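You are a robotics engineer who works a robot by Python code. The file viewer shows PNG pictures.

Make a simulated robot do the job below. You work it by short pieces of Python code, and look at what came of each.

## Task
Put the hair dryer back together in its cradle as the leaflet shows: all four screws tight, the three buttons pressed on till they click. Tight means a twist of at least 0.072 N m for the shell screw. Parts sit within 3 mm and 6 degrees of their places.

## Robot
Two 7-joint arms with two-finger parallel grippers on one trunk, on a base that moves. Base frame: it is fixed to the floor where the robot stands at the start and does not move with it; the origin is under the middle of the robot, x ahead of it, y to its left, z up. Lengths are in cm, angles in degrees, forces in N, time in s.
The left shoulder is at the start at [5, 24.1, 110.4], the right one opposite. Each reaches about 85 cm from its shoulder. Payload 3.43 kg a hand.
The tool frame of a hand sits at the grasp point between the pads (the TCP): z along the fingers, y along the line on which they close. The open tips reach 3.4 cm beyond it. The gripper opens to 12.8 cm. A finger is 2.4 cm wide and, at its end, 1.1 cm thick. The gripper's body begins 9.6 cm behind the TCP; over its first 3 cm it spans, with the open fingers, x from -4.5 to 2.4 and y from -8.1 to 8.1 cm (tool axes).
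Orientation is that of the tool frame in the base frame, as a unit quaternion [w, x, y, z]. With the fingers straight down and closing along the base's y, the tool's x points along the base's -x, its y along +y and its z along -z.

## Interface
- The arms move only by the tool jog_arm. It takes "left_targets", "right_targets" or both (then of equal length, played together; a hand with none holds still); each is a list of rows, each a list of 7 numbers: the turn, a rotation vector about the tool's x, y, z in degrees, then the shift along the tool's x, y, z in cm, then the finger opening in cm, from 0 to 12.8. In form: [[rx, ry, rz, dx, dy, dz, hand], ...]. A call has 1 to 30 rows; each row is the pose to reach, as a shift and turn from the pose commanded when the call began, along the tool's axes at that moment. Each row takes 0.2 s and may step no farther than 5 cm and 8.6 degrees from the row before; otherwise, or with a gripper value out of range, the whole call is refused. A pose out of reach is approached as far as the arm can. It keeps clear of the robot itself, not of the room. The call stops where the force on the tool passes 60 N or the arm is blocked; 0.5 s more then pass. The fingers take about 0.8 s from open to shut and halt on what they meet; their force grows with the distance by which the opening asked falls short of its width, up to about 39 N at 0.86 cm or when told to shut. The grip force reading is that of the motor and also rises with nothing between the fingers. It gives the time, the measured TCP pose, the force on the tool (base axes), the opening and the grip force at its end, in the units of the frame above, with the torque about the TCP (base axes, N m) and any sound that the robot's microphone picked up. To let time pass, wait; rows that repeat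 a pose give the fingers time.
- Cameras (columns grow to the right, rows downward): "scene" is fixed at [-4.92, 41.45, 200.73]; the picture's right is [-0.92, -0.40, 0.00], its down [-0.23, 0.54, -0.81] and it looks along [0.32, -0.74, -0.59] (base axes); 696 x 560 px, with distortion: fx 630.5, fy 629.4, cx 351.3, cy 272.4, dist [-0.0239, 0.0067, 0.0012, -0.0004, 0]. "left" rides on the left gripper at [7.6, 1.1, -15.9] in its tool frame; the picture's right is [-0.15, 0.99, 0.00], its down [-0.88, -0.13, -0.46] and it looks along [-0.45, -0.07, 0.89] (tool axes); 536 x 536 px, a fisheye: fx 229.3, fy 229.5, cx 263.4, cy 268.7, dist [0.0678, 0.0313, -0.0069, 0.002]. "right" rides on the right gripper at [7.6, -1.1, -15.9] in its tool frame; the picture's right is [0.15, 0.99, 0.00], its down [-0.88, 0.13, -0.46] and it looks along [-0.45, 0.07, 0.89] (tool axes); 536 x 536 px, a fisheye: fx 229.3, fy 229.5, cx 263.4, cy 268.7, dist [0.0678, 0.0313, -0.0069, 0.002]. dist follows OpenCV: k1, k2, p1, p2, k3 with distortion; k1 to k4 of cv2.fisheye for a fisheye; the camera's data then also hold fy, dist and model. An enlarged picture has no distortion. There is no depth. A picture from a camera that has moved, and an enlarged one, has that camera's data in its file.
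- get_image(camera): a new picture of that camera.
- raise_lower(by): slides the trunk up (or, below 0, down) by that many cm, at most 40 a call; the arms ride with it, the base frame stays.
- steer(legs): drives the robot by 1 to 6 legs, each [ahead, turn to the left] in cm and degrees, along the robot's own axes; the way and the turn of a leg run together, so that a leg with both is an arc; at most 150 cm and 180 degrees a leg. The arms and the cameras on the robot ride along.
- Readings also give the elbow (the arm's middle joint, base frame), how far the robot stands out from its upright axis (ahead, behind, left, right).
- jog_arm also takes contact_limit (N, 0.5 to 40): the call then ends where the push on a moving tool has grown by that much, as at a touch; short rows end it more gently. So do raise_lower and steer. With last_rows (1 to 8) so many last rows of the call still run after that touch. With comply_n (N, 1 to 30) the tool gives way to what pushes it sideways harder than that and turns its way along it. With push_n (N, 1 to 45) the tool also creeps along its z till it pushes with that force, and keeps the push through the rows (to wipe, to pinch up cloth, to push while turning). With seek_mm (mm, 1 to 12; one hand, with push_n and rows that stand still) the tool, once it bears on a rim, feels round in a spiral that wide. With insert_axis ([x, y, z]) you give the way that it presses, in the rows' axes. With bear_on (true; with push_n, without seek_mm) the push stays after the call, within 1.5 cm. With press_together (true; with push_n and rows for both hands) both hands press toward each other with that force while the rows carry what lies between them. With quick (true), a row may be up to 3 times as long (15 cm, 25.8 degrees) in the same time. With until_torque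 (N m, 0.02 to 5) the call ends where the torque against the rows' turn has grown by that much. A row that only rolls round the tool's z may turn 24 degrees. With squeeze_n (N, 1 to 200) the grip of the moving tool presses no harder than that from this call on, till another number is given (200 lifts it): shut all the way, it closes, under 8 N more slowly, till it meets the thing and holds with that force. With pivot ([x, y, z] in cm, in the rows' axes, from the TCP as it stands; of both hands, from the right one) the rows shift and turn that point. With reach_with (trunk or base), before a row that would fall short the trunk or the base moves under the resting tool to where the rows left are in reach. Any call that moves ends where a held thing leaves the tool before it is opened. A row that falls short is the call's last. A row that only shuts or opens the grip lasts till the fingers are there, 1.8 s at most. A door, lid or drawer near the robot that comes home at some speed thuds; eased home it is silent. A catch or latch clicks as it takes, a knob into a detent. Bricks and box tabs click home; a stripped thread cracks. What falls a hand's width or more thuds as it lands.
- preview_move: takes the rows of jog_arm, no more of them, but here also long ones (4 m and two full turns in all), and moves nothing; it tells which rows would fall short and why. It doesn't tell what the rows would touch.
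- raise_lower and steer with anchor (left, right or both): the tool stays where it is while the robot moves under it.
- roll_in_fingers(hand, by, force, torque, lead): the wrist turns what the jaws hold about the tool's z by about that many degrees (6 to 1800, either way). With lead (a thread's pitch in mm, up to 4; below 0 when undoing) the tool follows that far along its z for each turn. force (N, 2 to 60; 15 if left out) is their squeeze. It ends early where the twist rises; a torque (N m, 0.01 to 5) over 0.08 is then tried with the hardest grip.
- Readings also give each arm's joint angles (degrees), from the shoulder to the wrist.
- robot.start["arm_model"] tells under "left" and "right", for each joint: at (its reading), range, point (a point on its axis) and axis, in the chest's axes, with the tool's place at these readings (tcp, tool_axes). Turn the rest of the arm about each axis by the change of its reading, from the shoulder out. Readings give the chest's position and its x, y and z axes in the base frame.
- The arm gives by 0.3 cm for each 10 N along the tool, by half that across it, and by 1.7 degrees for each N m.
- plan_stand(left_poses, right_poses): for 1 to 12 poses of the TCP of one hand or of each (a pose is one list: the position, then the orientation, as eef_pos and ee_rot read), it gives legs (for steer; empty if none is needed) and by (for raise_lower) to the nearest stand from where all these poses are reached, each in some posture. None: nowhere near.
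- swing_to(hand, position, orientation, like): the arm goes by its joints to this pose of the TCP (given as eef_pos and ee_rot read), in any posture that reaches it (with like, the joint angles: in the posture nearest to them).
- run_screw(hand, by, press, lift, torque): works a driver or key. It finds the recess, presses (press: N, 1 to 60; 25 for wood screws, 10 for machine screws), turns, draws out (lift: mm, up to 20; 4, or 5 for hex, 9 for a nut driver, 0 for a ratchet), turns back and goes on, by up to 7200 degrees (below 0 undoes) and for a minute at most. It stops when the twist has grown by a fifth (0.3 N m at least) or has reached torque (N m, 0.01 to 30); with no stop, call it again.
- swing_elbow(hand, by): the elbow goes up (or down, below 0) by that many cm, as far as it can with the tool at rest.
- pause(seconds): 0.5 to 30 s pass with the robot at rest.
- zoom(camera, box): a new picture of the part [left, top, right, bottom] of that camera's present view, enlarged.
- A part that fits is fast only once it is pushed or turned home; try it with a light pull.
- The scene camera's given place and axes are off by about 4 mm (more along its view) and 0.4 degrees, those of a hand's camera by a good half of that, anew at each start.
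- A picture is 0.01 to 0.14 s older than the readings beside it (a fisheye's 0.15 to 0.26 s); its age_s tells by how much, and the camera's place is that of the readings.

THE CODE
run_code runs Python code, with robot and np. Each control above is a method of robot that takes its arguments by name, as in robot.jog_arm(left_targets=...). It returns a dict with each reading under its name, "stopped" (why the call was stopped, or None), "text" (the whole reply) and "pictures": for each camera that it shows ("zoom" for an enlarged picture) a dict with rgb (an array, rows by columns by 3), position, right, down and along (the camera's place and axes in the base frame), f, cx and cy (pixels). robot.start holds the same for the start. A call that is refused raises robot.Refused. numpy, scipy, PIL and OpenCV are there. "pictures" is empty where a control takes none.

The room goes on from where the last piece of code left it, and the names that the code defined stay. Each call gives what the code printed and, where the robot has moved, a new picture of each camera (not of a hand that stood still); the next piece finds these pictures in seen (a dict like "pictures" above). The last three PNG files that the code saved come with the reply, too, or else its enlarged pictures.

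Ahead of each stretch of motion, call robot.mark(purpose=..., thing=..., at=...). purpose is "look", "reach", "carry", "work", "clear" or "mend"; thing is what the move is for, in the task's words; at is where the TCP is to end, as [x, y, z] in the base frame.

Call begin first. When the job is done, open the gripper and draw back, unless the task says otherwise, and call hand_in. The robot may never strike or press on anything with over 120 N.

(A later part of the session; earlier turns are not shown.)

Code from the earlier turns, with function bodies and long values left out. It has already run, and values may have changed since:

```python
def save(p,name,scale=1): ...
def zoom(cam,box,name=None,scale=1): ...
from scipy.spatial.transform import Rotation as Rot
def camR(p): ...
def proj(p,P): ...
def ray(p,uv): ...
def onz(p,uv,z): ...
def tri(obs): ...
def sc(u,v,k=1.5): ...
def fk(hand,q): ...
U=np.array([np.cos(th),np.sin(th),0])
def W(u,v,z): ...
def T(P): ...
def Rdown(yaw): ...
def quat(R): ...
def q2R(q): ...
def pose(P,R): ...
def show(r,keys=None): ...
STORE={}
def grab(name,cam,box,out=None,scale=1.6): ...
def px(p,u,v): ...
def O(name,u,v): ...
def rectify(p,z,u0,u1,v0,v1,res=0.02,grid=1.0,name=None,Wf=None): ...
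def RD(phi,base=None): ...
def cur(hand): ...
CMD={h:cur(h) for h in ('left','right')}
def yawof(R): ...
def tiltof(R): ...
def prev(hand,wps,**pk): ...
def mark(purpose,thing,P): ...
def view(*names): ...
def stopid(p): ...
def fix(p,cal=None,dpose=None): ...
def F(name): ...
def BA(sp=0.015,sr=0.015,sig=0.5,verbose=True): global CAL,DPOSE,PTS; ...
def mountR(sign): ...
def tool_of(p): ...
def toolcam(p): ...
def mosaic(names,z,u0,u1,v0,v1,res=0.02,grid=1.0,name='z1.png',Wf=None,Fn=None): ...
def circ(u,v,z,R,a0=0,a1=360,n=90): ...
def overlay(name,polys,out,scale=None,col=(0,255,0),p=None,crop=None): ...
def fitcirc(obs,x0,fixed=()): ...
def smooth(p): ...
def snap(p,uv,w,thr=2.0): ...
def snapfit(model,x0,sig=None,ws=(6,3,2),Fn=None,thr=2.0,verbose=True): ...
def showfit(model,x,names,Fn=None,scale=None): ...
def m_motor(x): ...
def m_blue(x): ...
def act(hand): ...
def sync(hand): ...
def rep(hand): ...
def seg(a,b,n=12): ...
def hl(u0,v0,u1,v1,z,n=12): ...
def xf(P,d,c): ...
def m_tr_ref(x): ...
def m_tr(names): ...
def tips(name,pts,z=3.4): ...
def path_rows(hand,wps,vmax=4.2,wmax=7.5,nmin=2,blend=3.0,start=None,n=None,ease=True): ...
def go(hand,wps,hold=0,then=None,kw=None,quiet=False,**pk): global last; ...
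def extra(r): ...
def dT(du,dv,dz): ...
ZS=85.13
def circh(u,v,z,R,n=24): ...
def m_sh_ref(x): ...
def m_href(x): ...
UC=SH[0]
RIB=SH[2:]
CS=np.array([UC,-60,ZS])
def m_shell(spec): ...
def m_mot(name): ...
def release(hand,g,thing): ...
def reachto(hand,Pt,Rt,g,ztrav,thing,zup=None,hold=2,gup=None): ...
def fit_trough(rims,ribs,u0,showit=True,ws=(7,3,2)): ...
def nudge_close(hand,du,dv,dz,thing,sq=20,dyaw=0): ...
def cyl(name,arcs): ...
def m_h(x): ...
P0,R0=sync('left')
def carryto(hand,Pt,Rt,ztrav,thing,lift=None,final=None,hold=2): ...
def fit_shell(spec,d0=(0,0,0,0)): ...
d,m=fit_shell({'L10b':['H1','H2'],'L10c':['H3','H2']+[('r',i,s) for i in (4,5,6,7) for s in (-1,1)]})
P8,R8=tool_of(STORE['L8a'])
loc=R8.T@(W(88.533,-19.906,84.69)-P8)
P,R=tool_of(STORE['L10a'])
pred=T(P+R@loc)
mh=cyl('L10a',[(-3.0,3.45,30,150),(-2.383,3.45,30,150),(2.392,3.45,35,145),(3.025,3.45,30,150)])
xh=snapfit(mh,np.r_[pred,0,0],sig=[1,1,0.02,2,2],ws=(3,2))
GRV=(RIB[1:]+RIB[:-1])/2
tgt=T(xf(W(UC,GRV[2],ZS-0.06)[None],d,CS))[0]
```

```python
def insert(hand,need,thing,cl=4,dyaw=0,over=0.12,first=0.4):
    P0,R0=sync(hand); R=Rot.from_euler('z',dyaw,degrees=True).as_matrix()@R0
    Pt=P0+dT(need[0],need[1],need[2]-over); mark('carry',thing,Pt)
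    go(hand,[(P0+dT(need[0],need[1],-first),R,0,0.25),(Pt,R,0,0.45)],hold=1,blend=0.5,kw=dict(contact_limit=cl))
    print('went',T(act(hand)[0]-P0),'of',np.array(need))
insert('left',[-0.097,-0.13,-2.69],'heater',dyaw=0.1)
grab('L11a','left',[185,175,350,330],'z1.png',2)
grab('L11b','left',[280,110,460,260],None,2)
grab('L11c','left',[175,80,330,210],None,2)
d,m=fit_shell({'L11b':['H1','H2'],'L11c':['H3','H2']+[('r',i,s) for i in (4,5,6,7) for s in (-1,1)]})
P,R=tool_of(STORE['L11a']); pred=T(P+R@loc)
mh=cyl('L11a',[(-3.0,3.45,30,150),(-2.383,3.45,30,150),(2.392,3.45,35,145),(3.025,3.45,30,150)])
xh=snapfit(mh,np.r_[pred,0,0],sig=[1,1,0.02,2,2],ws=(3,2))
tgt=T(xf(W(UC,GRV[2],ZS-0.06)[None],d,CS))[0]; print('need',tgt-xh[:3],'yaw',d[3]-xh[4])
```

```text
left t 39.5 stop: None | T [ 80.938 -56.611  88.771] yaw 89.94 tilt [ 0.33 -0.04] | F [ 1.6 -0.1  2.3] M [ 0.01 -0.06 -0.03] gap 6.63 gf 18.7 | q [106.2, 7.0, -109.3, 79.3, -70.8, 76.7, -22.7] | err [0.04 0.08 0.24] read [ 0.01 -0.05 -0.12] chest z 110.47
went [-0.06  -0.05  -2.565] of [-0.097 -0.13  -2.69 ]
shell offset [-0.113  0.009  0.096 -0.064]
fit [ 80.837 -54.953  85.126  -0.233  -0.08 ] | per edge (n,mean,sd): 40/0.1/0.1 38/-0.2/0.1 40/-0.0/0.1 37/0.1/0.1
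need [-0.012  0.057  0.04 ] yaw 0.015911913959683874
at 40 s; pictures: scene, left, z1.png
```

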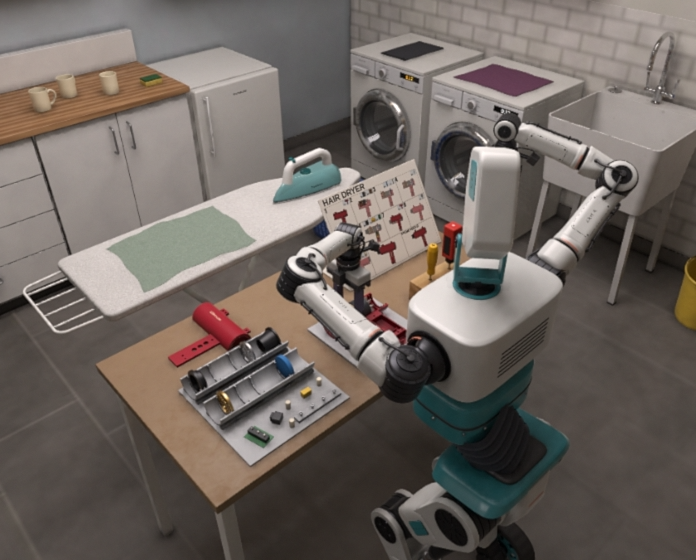

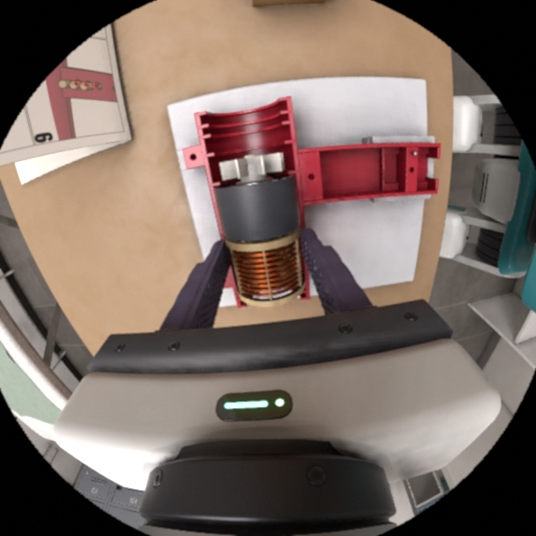

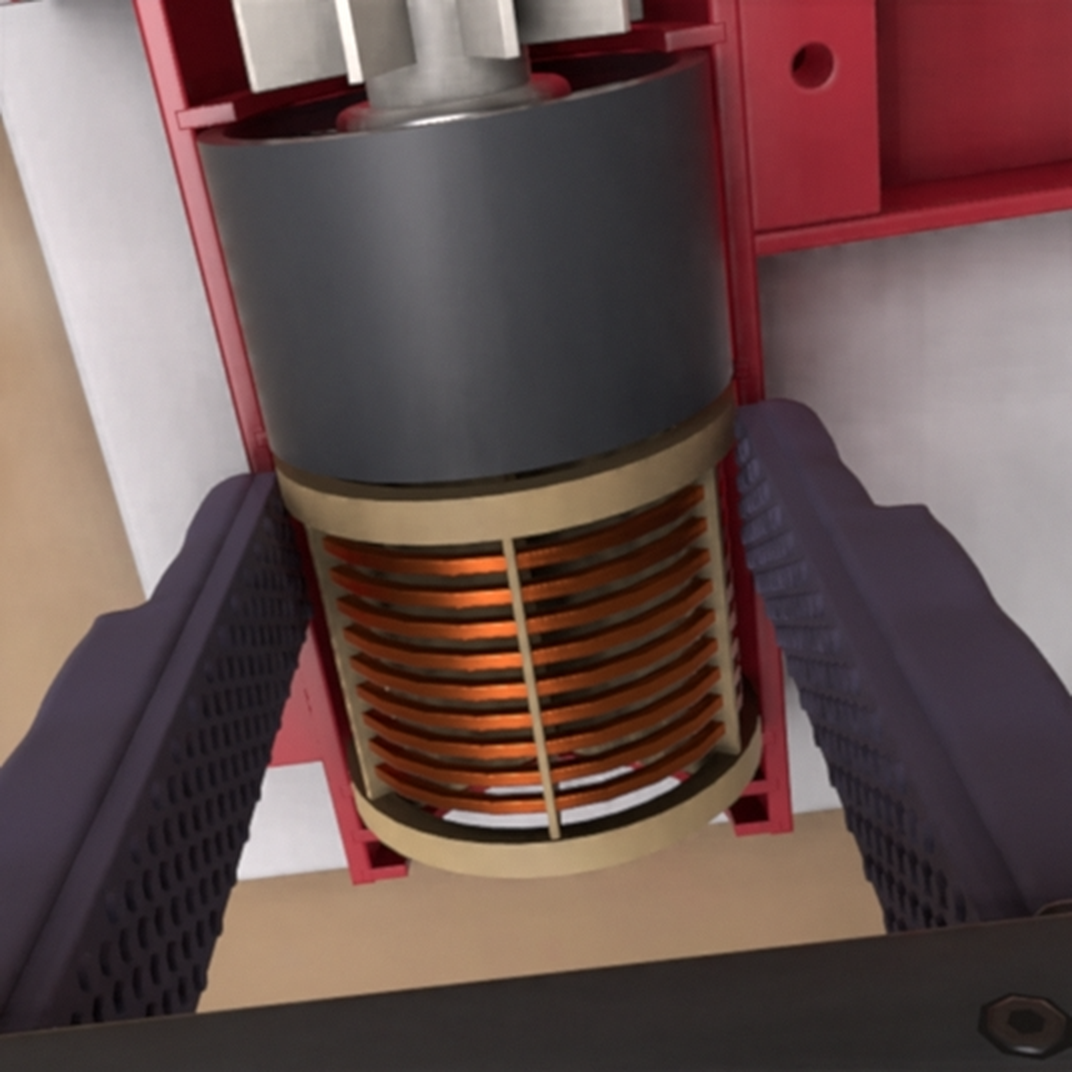

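```python
DMEAN=np.array([-0.095,-0.02,0.037])
def truecmd(hand,dd,dz_extra=0):
    P,R=act(hand); CMD[hand]=(P-dT(*dd)+dT(0,0,dz_extra),R)
truecmd('left',d[:3]-DMEAN,-0.08)
release('left',7.8,'heater')
reachto('left',W(77.53,-31.13,88.45),RD(90),7.8,94.0,'blue filter')
grab('L12a','left',[185,175,350,330],'z1.png',2)
grab('L12b','left',[190,120,320,240],None,2)
x=fit_trough([('L12a',-36,-32.5,(3.509,3.901)),('L12a',-28,-23,(3.509,3.901))],[('L12a',-31.7,(-1,1)),('L12a',-22.15,(-1,1))],77.42,ws=(4,3,2),showit=False)
```

```text
left t 43.7 stop: None | T [ 77.455 -31.167  88.423] yaw 90.05 tilt [-0.26 -0.17] | F [-0.2 -0.2  0.2] M [-0.03  0.02  0.01] gap 7.77 gf 0.2 | q [112.9, 50.7, -116.5, 106.3, -78.2, 78.2, -38.9] | err [-0.08 -0.04 -0.03] read [ 0.06  0.12 -0.06] chest z 110.31
   > left_mean force: [0.09, -0.36, 0.13]
   > right_mean force: [0.15, 0.16, 0.65]
fit [ 77.365  84.738  -0.015 -31.757 -22.239] | per edge (n,mean,sd): 20/-0.2/0.1 20/0.3/0.1 20/-0.1/0.0 20/0.2/0.3 20/-0.3/0.1 20/0.2/0.1 20/0.1/0.1 20/-0.1/0.2 6/0.3/0.1 6/-0.2/0.0 6/-0.0/0.1 6/0.2/0.0 6/0.2/0.0 6/0.1/0.0 6/-0.1/0.0 6/0.4/0.0
at 44 s; pictures: scene, left, z1.png
```

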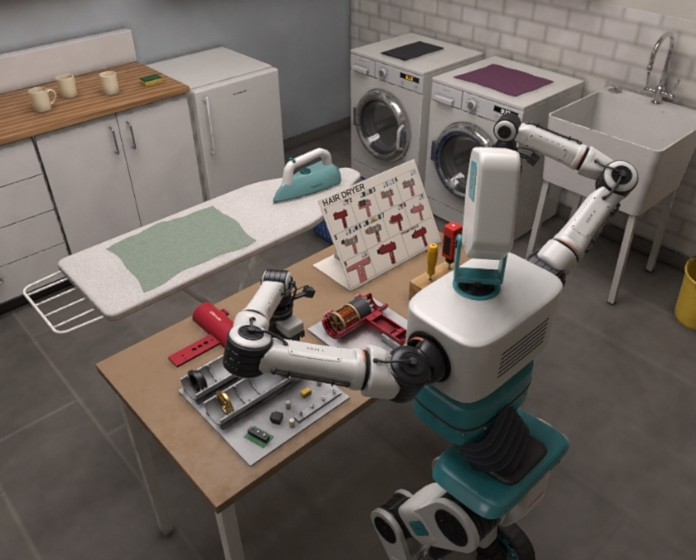

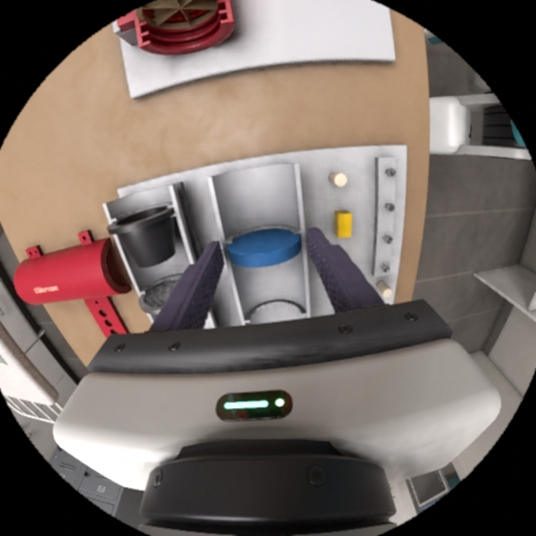

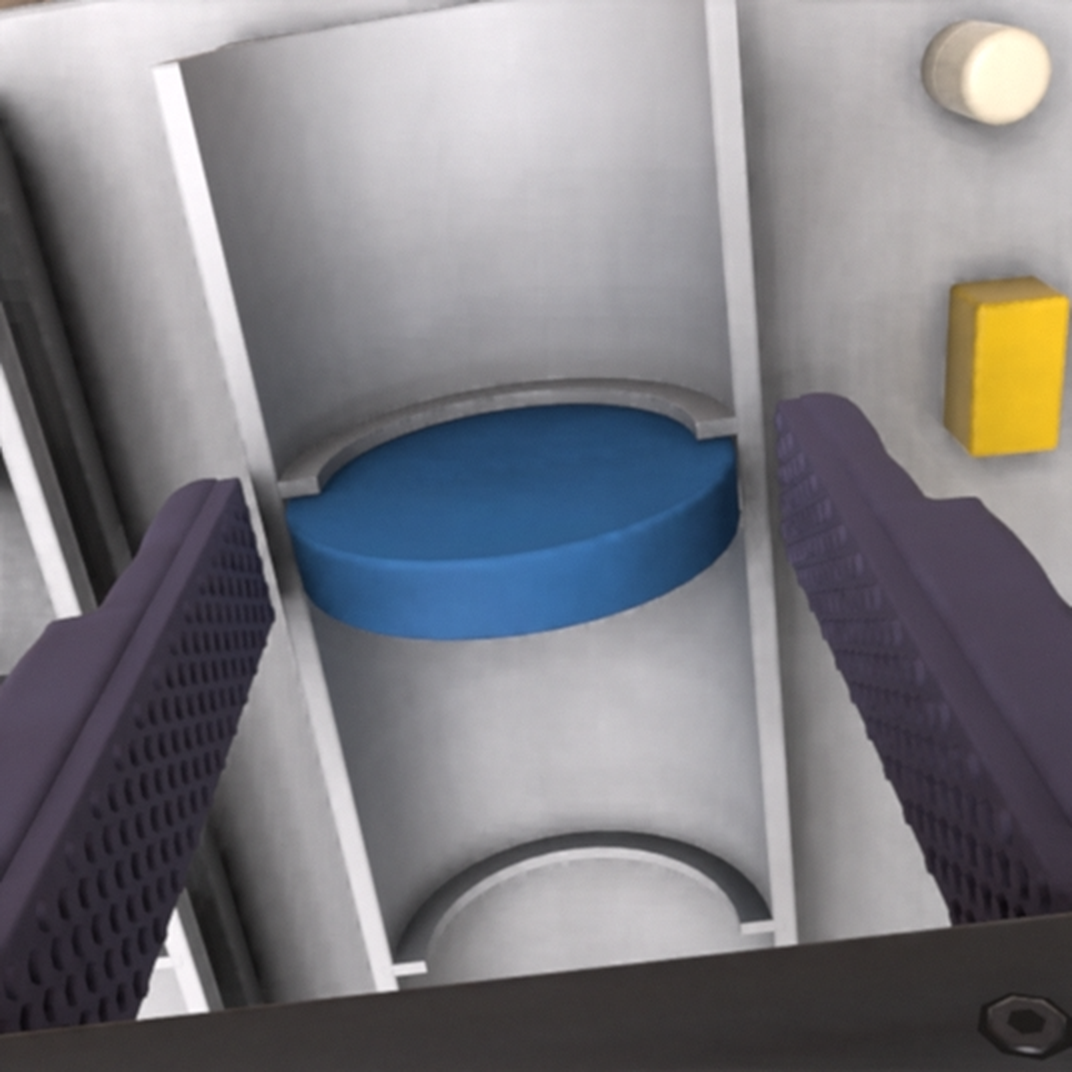

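```python
grab('L12sm','left',[320,150,410,250],None,2)
grab('L12sm2','left',[345,215,420,310],None,2)
grab('L12noz','left',[95,175,200,320],None,2)
nudge_close('left',0.025,0,-0.15,'blue filter',sq=15)
grab('L13a','left',[185,175,350,330],'z1.png',2)
x=fit_trough([('L13a',-36,-32.5,(3.509,3.901)),('L13a',-28,-23,(3.509,))],[('L13a',-31.72,(-1,1)),('L13a',-22.2,(-1,1))],77.38,ws=(4,3,2),showit=False)
def discarcs(t,R=3.45): return [(-t/2,R,25,155),(t/2,R,30,150)]
mb=cyl('L13a',discarcs(1.2))
xb=snapfit(mb,[x[0],x[3]+0.778,x[1]-0.06,0,x[2]],sig=[1,1,0.02,2,2],ws=(4,3,2)); showfit(mb,xb,['L13a'])
```

```text
left t 45.5 stop: None | T [ 77.497 -31.225  88.273] yaw 89.92 tilt [-0.04 -0.2 ] | F [0.4 0.6 1.8] M [0.01 0.   0.02] gap 6.59 gf 13.1 | q [112.8, 50.9, -116.5, 106.5, -78.4, 78.1, -38.8] | err [ 0.02 -0.06  0.  ] read [0.03 0.2  0.04] chest z 110.32
fit [ 77.417  84.633  -0.137 -31.784 -22.265] | per edge (n,mean,sd): 20/-0.1/0.1 20/0.3/0.1 20/-0.1/0.0 20/0.2/0.4 20/-0.2/0.1 20/0.0/0.0 6/0.6/0.3 6/-0.0/0.0 6/0.8/0.1 5/0.0/0.0 6/0.2/0.0 6/0.1/0.1 6/-0.1/0.0 6/0.4/0.0
fit [ 77.368 -31.059  84.571  -1.332  -0.137] | per edge (n,mean,sd): 28/-0.0/0.1 40/0.0/0.1
at 45 s; pictures: scene, left, z1.png
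```

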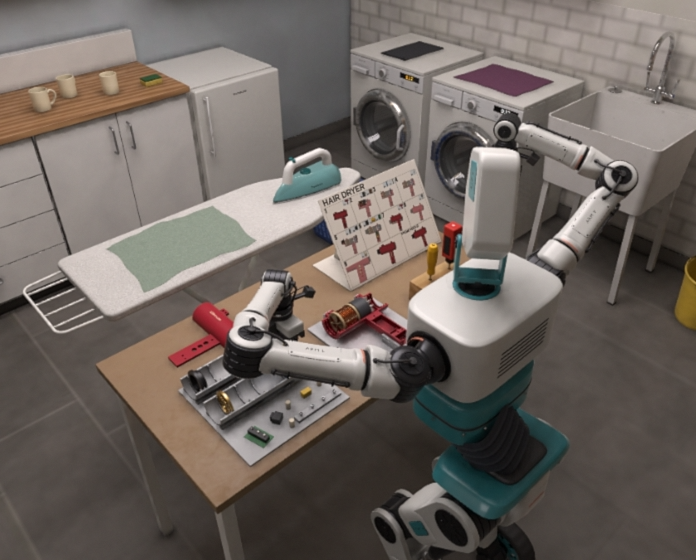

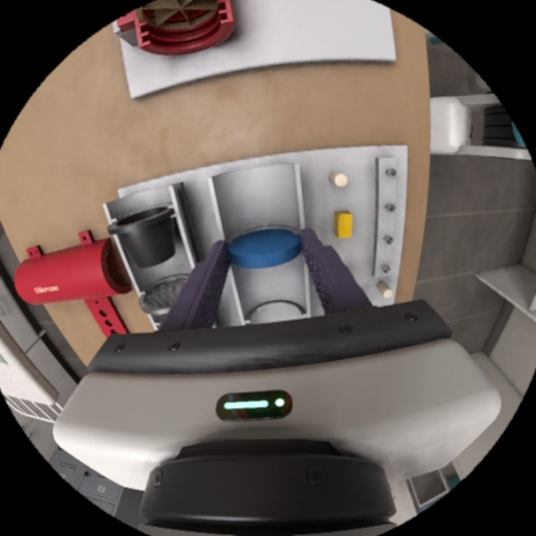

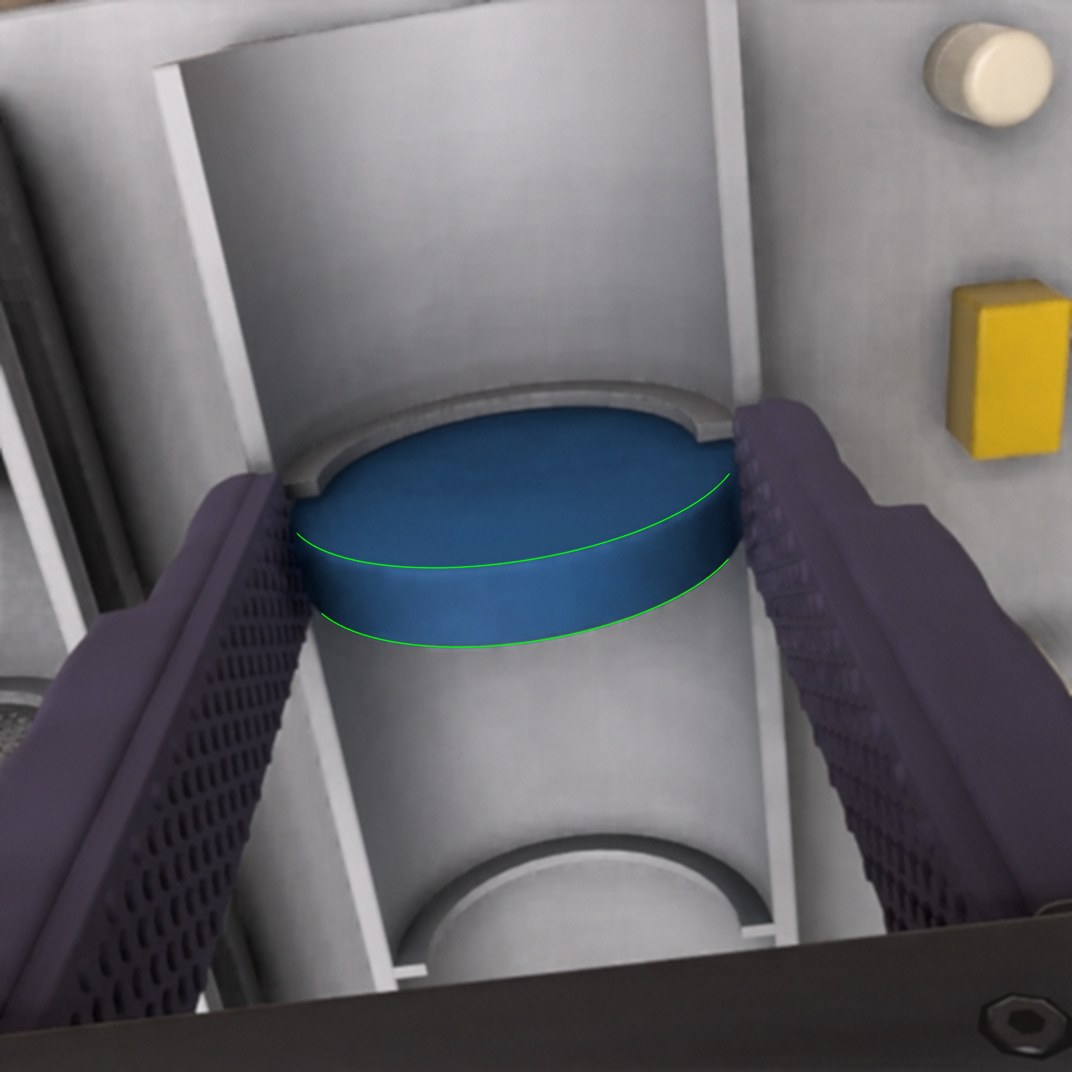

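```python
P,R=tool_of(STORE['L13a']); loc=R.T@(W(*xb[:3])-P)
truecmd('left',[x[0]-77.39,x[3]+31.73,x[1]-84.7])
def hover_for(gi,R,loc,h=2.6,dv=0):
    return W(UC+DMEAN[0],GRV[gi]+DMEAN[1]+dv,ZS+DMEAN[2]-0.06+h)-R@loc
Rt=CMD['left'][1]
carryto('left',hover_for(5,Rt,loc),Rt,97.3,'blue filter',lift=2.6)
grab('L14a','left',[185,175,350,330],'z1.png',2)
grab('L14b','left',[290,190,460,330],'z2.png',2)
```

```text
left t 49.1 stop: None | T [ 81.313 -65.956  91.161] yaw 89.94 tilt [-0.25 -0.03] | F [-0.   0.8 -0.2] M [-0.    0.01  0.03] gap 6.59 gf 12.9 | q [105.5, -10.6, -106.6, 57.9, -66.4, 82.5, -25.2] | err [ 0.35  0.15 -0.25] read [-0.16 -0.07  0.01] chest z 110.45
   > left_mean force: [0.01, 0.34, 0.07]
   > right_mean force: [-0.21, 0.32, 0.29]
at 49 s; pictures: scene, left, z1.png, z2.png
```

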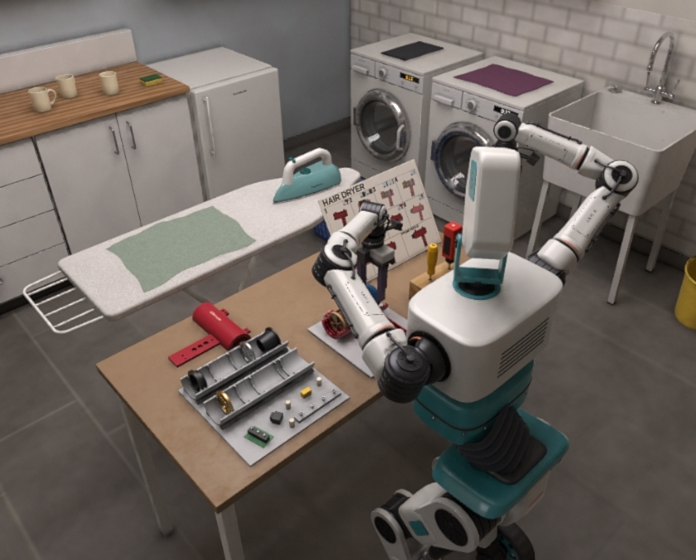

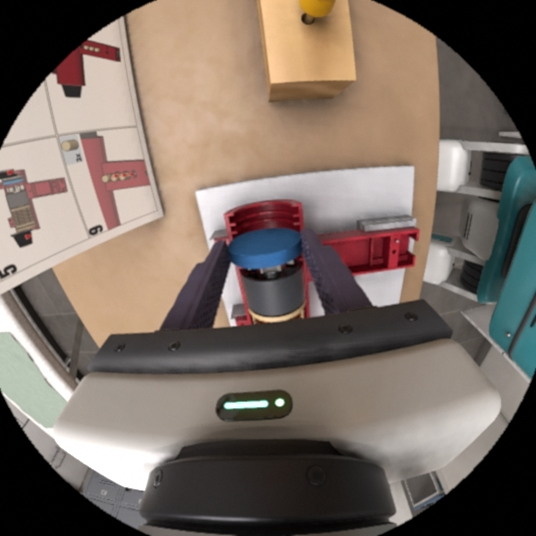

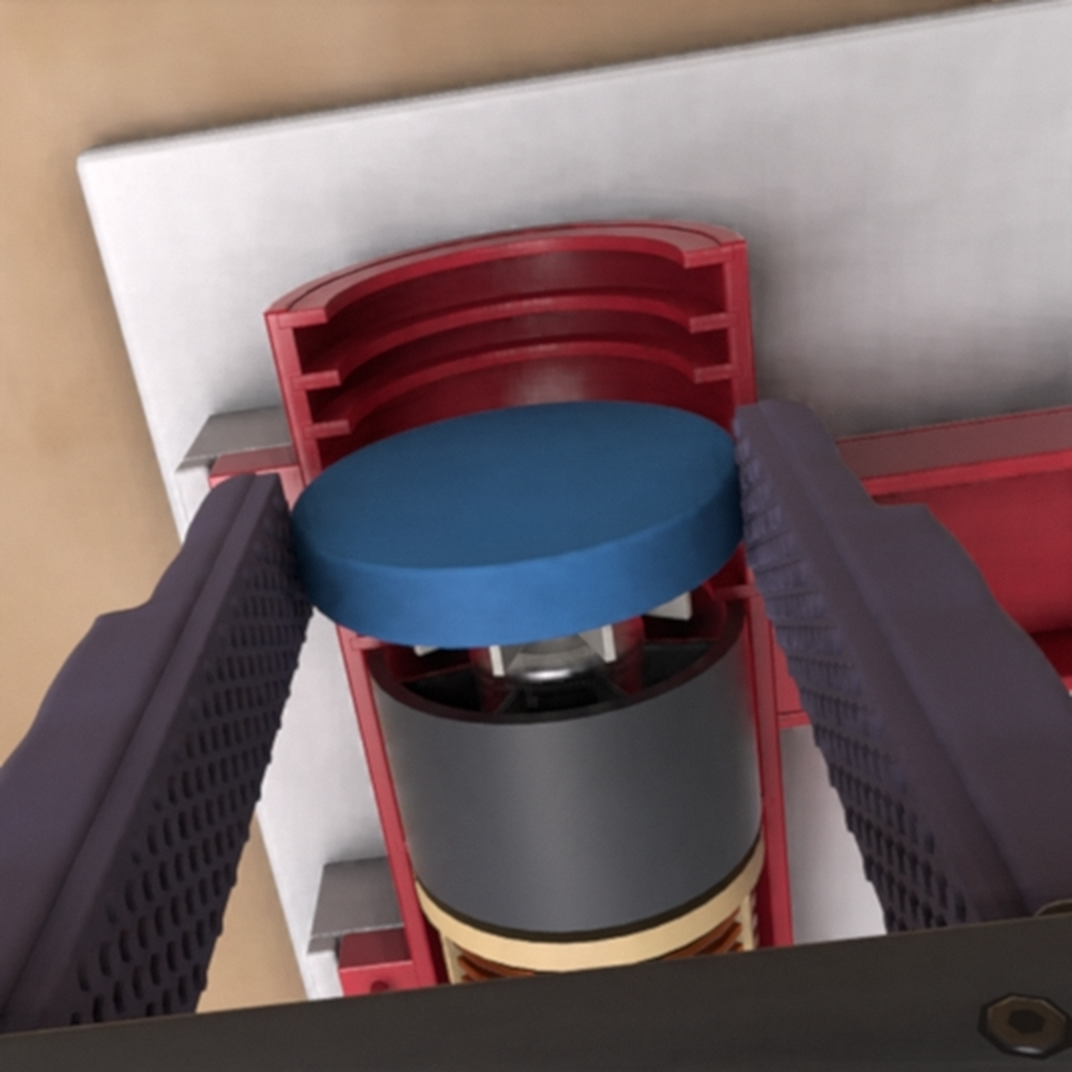

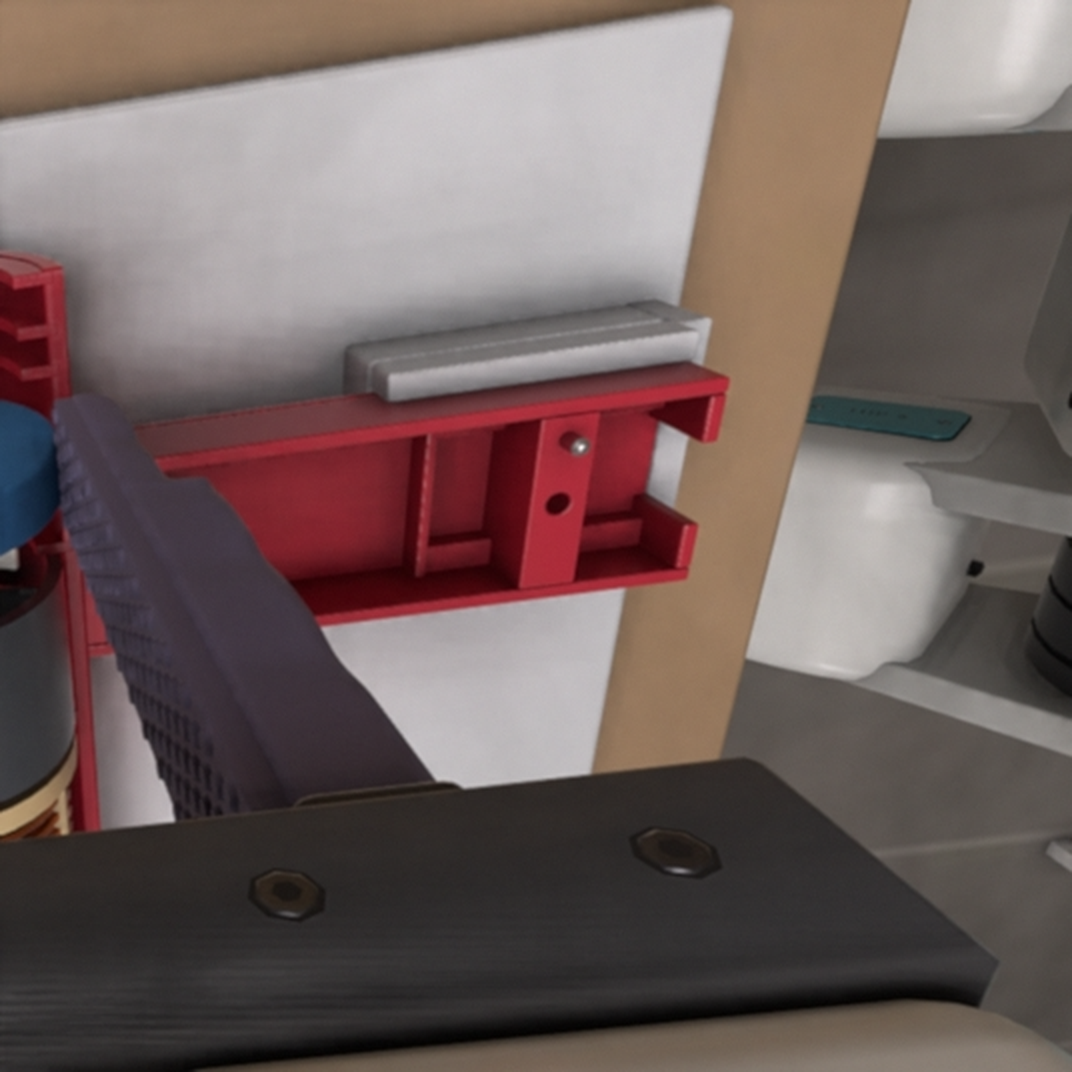

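```python
grab('L14c','left',[210,185,320,290],None,2)
def fit_shell(spec,d0=(0,0,0,0),ws0=(9,5,3)):
    hs={n:[i for i in it if isinstance(i,str) or (i[0]=='w' and i[4]>3.8) or i[0]=='e'] for n,it in spec.items()}
    d=snapfit(m_shell(hs),d0,sig=[.3,.3,.3,.3],ws=ws0,verbose=False)
    m=m_shell(spec); d=snapfit(m,d,ws=(2,1.5),verbose=True); print('shell offset',d); return d,m
d,m=fit_shell({'L14b':['H1'],'L14c':[('w',1,-68.5,-66.6,3.9),('w',-1,-68.5,-66.4,3.9)]+[('r',i,s) for i in (6,7) for s in (-1,1)],'L14a':[('w',1,-61,-57,3.9),('w',-1,-59,-54,3.9)]})
showfit(m,d,['L14c','L14b'])
P,R=tool_of(STORE['L14a']); pred=T(P+R@loc); print(pred)
mb=cyl('L14c',[(-0.6,3.45,25,155),(-0.6,3.45,200,340),(0.6,3.45,30,150)])
xb=snapfit(mb,np.r_[pred,0,0],sig=[1,1,0.02,3,3],ws=(5,3,2)); overlay('L14c',[P for n,P in mb(xb)],'z3.png')
def need_for(gi,d,xb):
    tgt=T(xf(W(UC,GRV[gi],ZS-0.06)[None],d,CS))[0]; n=tgt-xb[:3]; print('need',n,'yaw',d[3]-xb[4],'pitch',xb[3]); return n
nd=need_for(5,d,xb)
```

```text
fit [ 0.035 -0.021  0.005 -0.115] | per edge (n,mean,sd): 24/0.4/0.5 12/-0.1/0.1 12/0.1/0.1 0 0 0 0 0 0 0 0 12/0.1/0.1 11/0.0/0.0
shell offset [ 0.035 -0.021  0.005 -0.115]
[ 81.17 -65.78  87.46]
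fit [ 81.144 -65.733  87.438  -0.714   0.082] | per edge (n,mean,sd): 32/-0.1/0.2 2/0.2/0.1 39/0.1/0.3
need [-0.189 -0.209 -2.363] yaw -0.1969902563875355 pitch -0.7139191694100515
at 49 s; pictures: z1.png, z2.png, z3.png
```

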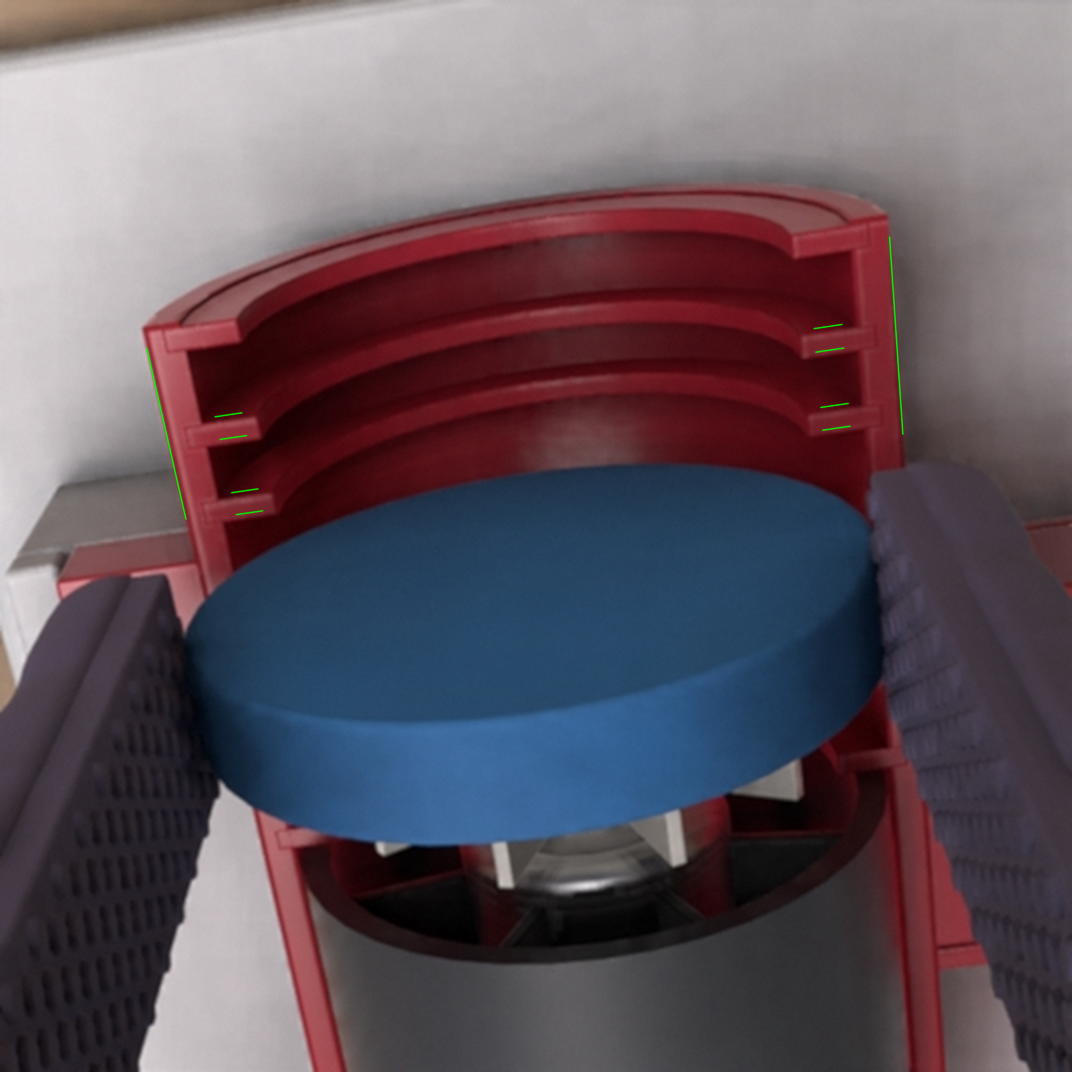

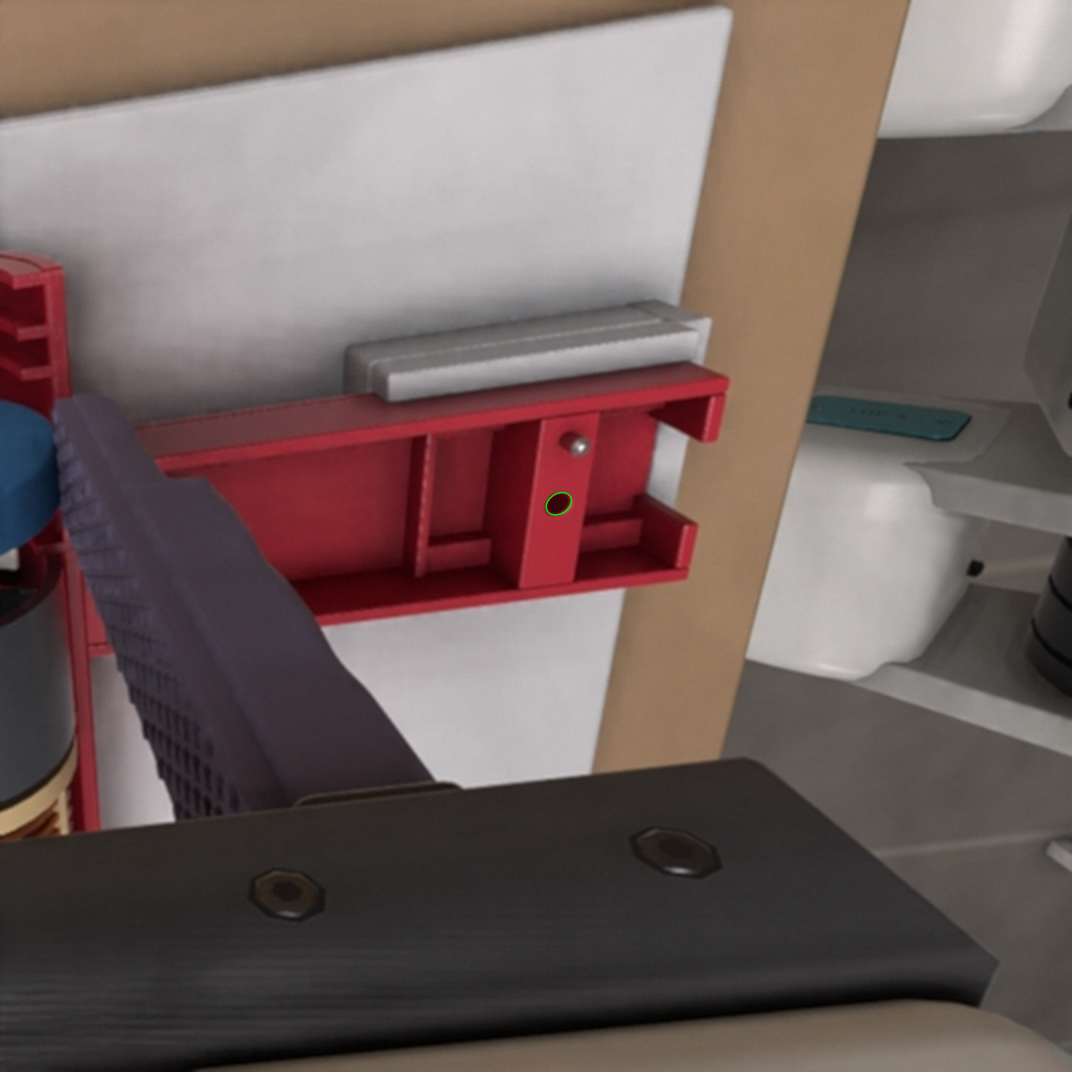

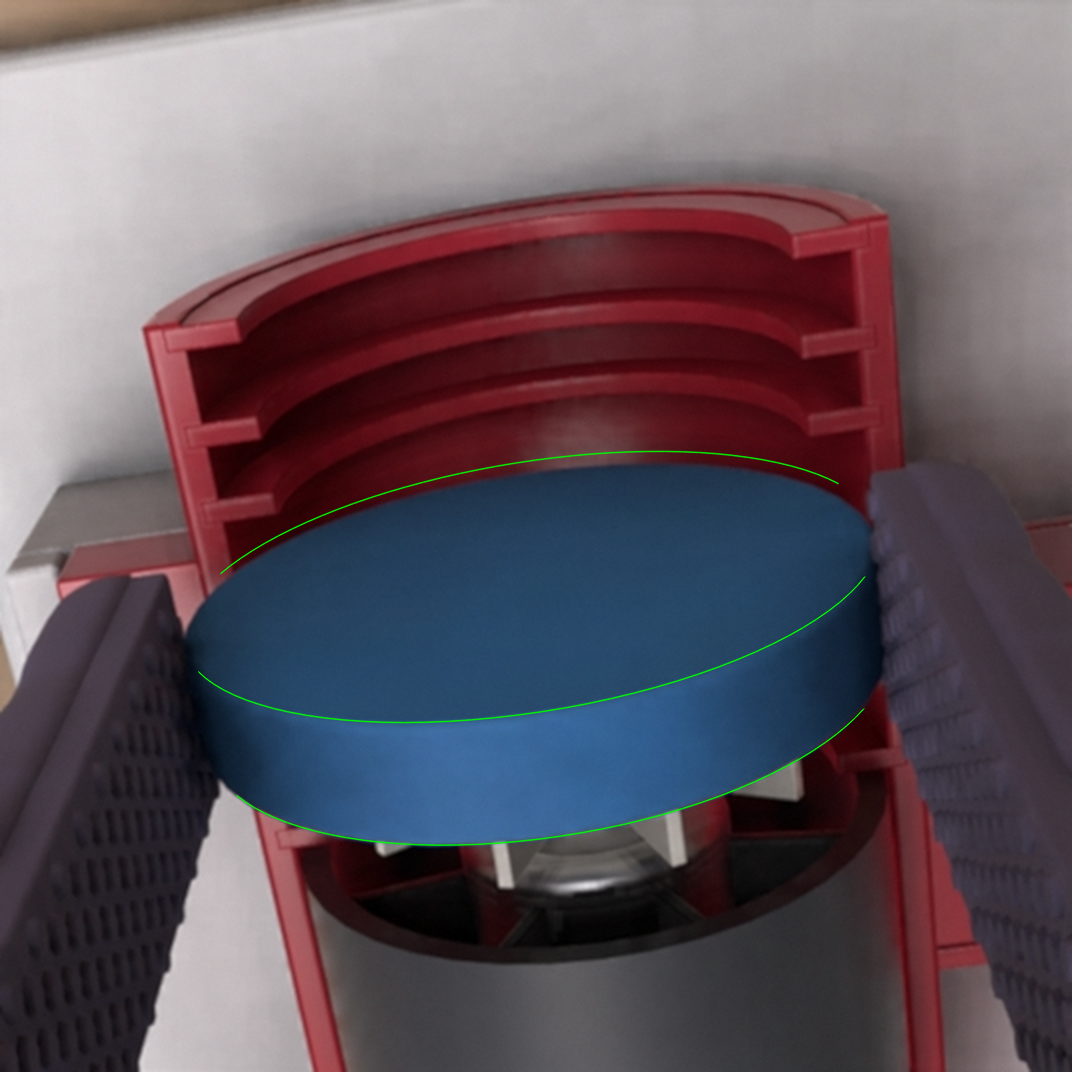

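```python
spec={'L14b':['H1'],'L14c':[('w',1,-68.5,-66.6,3.9),('w',-1,-68.5,-66.4,3.9)]+[('r',i,s) for i in (6,7) for s in (-1,1)]+[('r',8,s,(1,)) for s in (-1,1)],'L14a':[('w',1,-61,-57,3.9),('w',-1,-59,-54,3.9)]}
m=m_shell(spec); d=snapfit(m,d+np.array([0,0.05,0,0]),ws=(3,2)); showfit(m,d,['L14c'])
def m_disc(name,t,R=3.45,lo=(200,340),up=(25,155),back=(30,150)):
    def m(x):
        arcs=[(-t/2,x[5],*up)]+([(-t/2,x[5],*lo)] if lo else [])+([(t/2+x[6],x[5],*back)] if back else [])
        return cyl(name,arcs)(x[:5])
    return m
mb=m_disc('L14c',1.2)
xb=snapfit(mb,np.r_[pred,1,0,3.43,0],sig=[1,1,0.02,3,3,0.1,0.1],ws=(9,5,3,2)); overlay('L14c',[P for n,P in mb(xb)],'z2.png')
nd=need_for(5,d,xb)
```

```text
fit [ 0.028  0.04  -0.011 -0.045] | per edge (n,mean,sd): 24/0.6/0.9 8/-0.1/0.1 12/0.3/0.1 5/-0.1/0.1 5/0.1/0.0 5/-0.0/0.0 5/0.0/0.1 5/-0.0/0.1 5/0.2/0.0 5/-0.1/0.1 5/0.2/0.0 5/-0.2/0.0 5/0.3/0.0 12/-0.2/0.1 11/-0.2/0.1
fit [ 81.165 -65.67   87.46    0.119  -0.198   3.405  -0.008] | per edge (n,mean,sd): 30/-0.0/0.3 40/-0.1/0.2 38/0.1/0.5
need [-0.209 -0.211 -2.4  ] yaw 0.15226466761380464 pitch 0.11903799157481958
at 49 s; pictures: z1.png, z2.png
```

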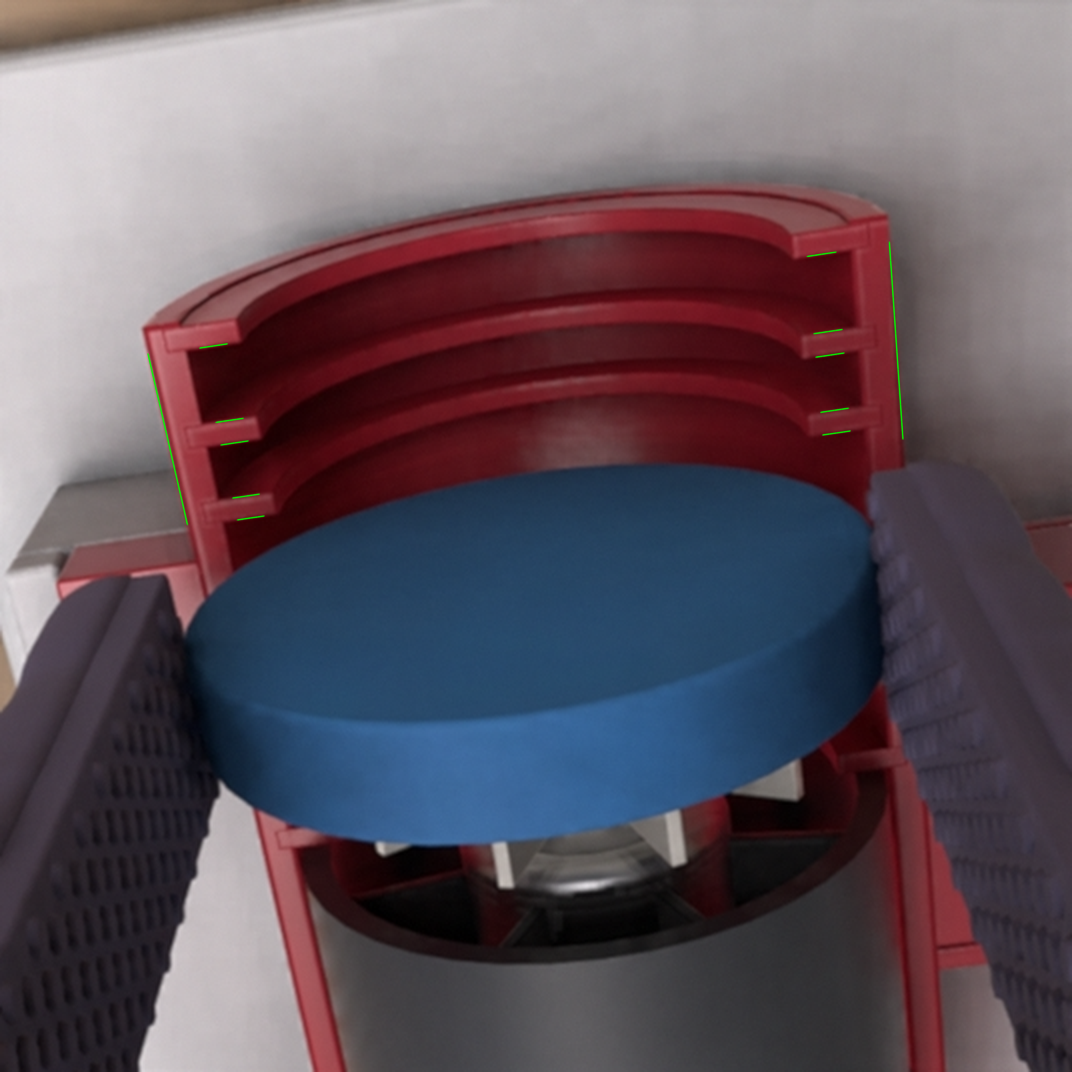

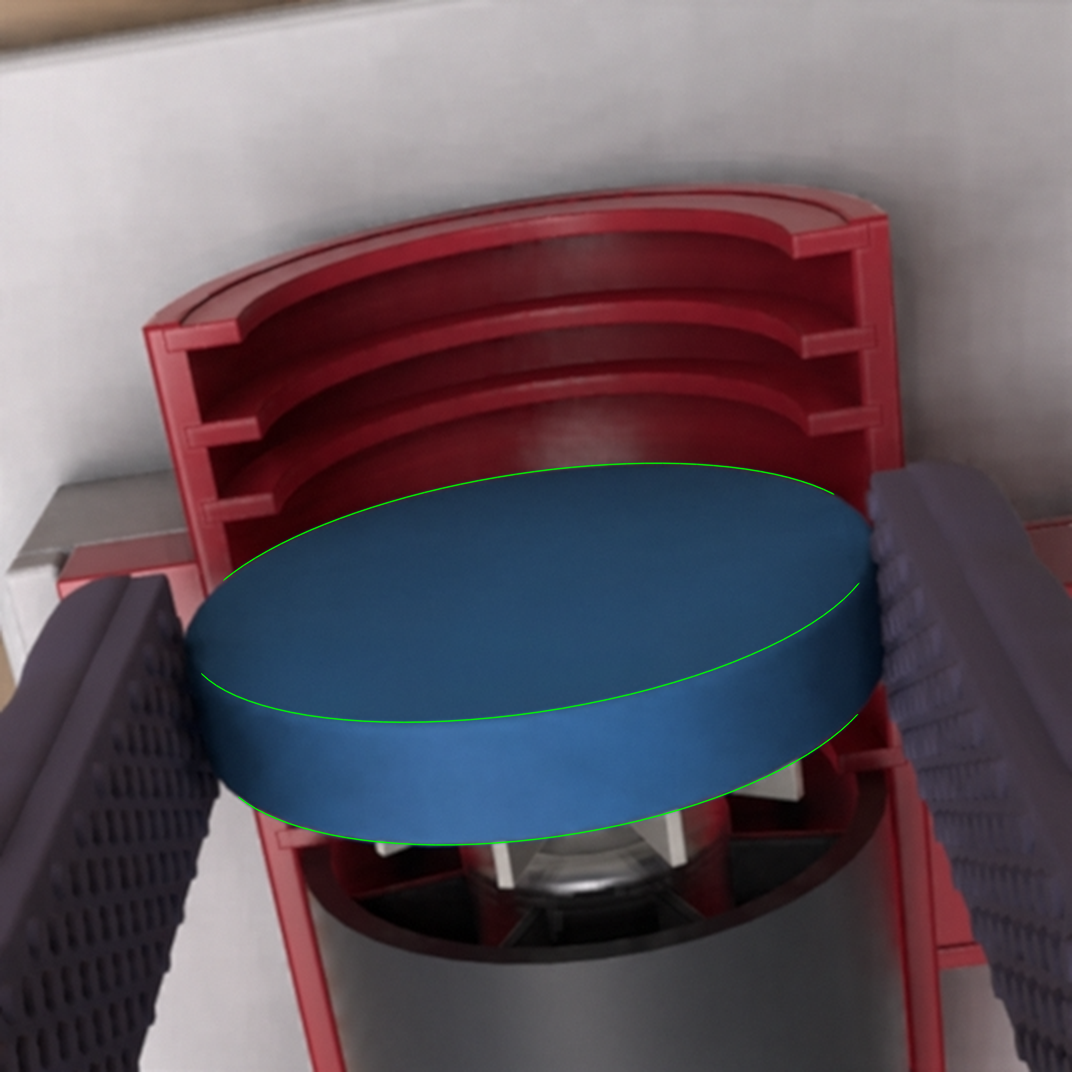

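```python
insert('left',[-0.2,-0.18,-2.4],'blue filter',dyaw=0.1,first=0.15,cl=3)
grab('L15a','left',[185,175,350,330],'z1.png',2)
grab('L15b','left',[290,190,470,330],None,2)
grab('L15c','left',[205,185,325,295],None,2)
def rear_spec(a,b,c,ribs=(6,7)):
    return {b:['H1'],c:[('w',1,-68.5,-67.2,3.9),('w',-1,-68.5,-67.2,3.9)]+[('r',i,s) for i in ribs for s in (-1,1)]+[('r',8,s,(1,)) for s in (-1,1)],a:[('w',1,-61,-57.5,3.9),('w',-1,-59,-56,3.9)]}
def fit_shell(spec,d0=(0,0,0,0),ws0=(9,5,3)):
    hs={n:[i for i in it if isinstance(i,str) or (i[0]=='w' and i[4]>3.8) or (i[0]=='r' and i[1]==8)] for n,it in spec.items()}
    d=snapfit(m_shell(hs),d0,sig=[.3,.3,.3,.3],ws=ws0,verbose=False)
    m=m_shell(spec); d=snapfit(m,d,ws=(3,2),verbose=True); print('shell offset',d); return d,m
d,m=fit_shell(rear_spec('L15a','L15b','L15c')); overlay('L15c',[P for n,P in m(d) if n=='L15c'],'z2.png')
P14,R14=tool_of(STORE['L14a']); loc=R14.T@(W(81.165,-65.70,87.46)-P14)
P,R=tool_of(STORE['L15a']); pred=T(P+R@loc); nd=need_for(5,d,np.r_[pred,0,0])
```

```text
left t 51.3 stop: None | T [ 80.972 -66.331  88.832] yaw 89.99 tilt [-0.24  0.05] | F [-0.5 -0.2  1.5] M [ 0.02 -0.    0.  ] gap 6.59 gf 12.8 | q [103.3, -10.9, -107.8, 58.8, -67.8, 80.2, -24.2] | err [-0.14 -0.2   0.19] read [-0.08  0.07 -0.15] chest z 110.45
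went [-0.341 -0.375 -2.329] of [-0.2  -0.18 -2.4 ]
fit [-0.045 -0.107  0.107  0.021] | per edge (n,mean,sd): 24/0.6/1.2 12/-0.1/0.0 12/0.5/0.1 5/-0.0/0.0 5/-0.3/0.0 5/0.4/0.2 5/0.3/0.1 5/0.1/0.0 5/0.2/0.1 5/-0.2/0.0 5/0.0/0.0 5/0.0/0.0 5/0.2/0.1 12/-0.1/0.1 9/-0.3/0.1
shell offset [-0.045 -0.107  0.107  0.021]
need [0.065 0.042 0.045] yaw 0.021102237923104557 pitch 0.0
at 51 s; pictures: scene, left, z1.png, z2.png
```

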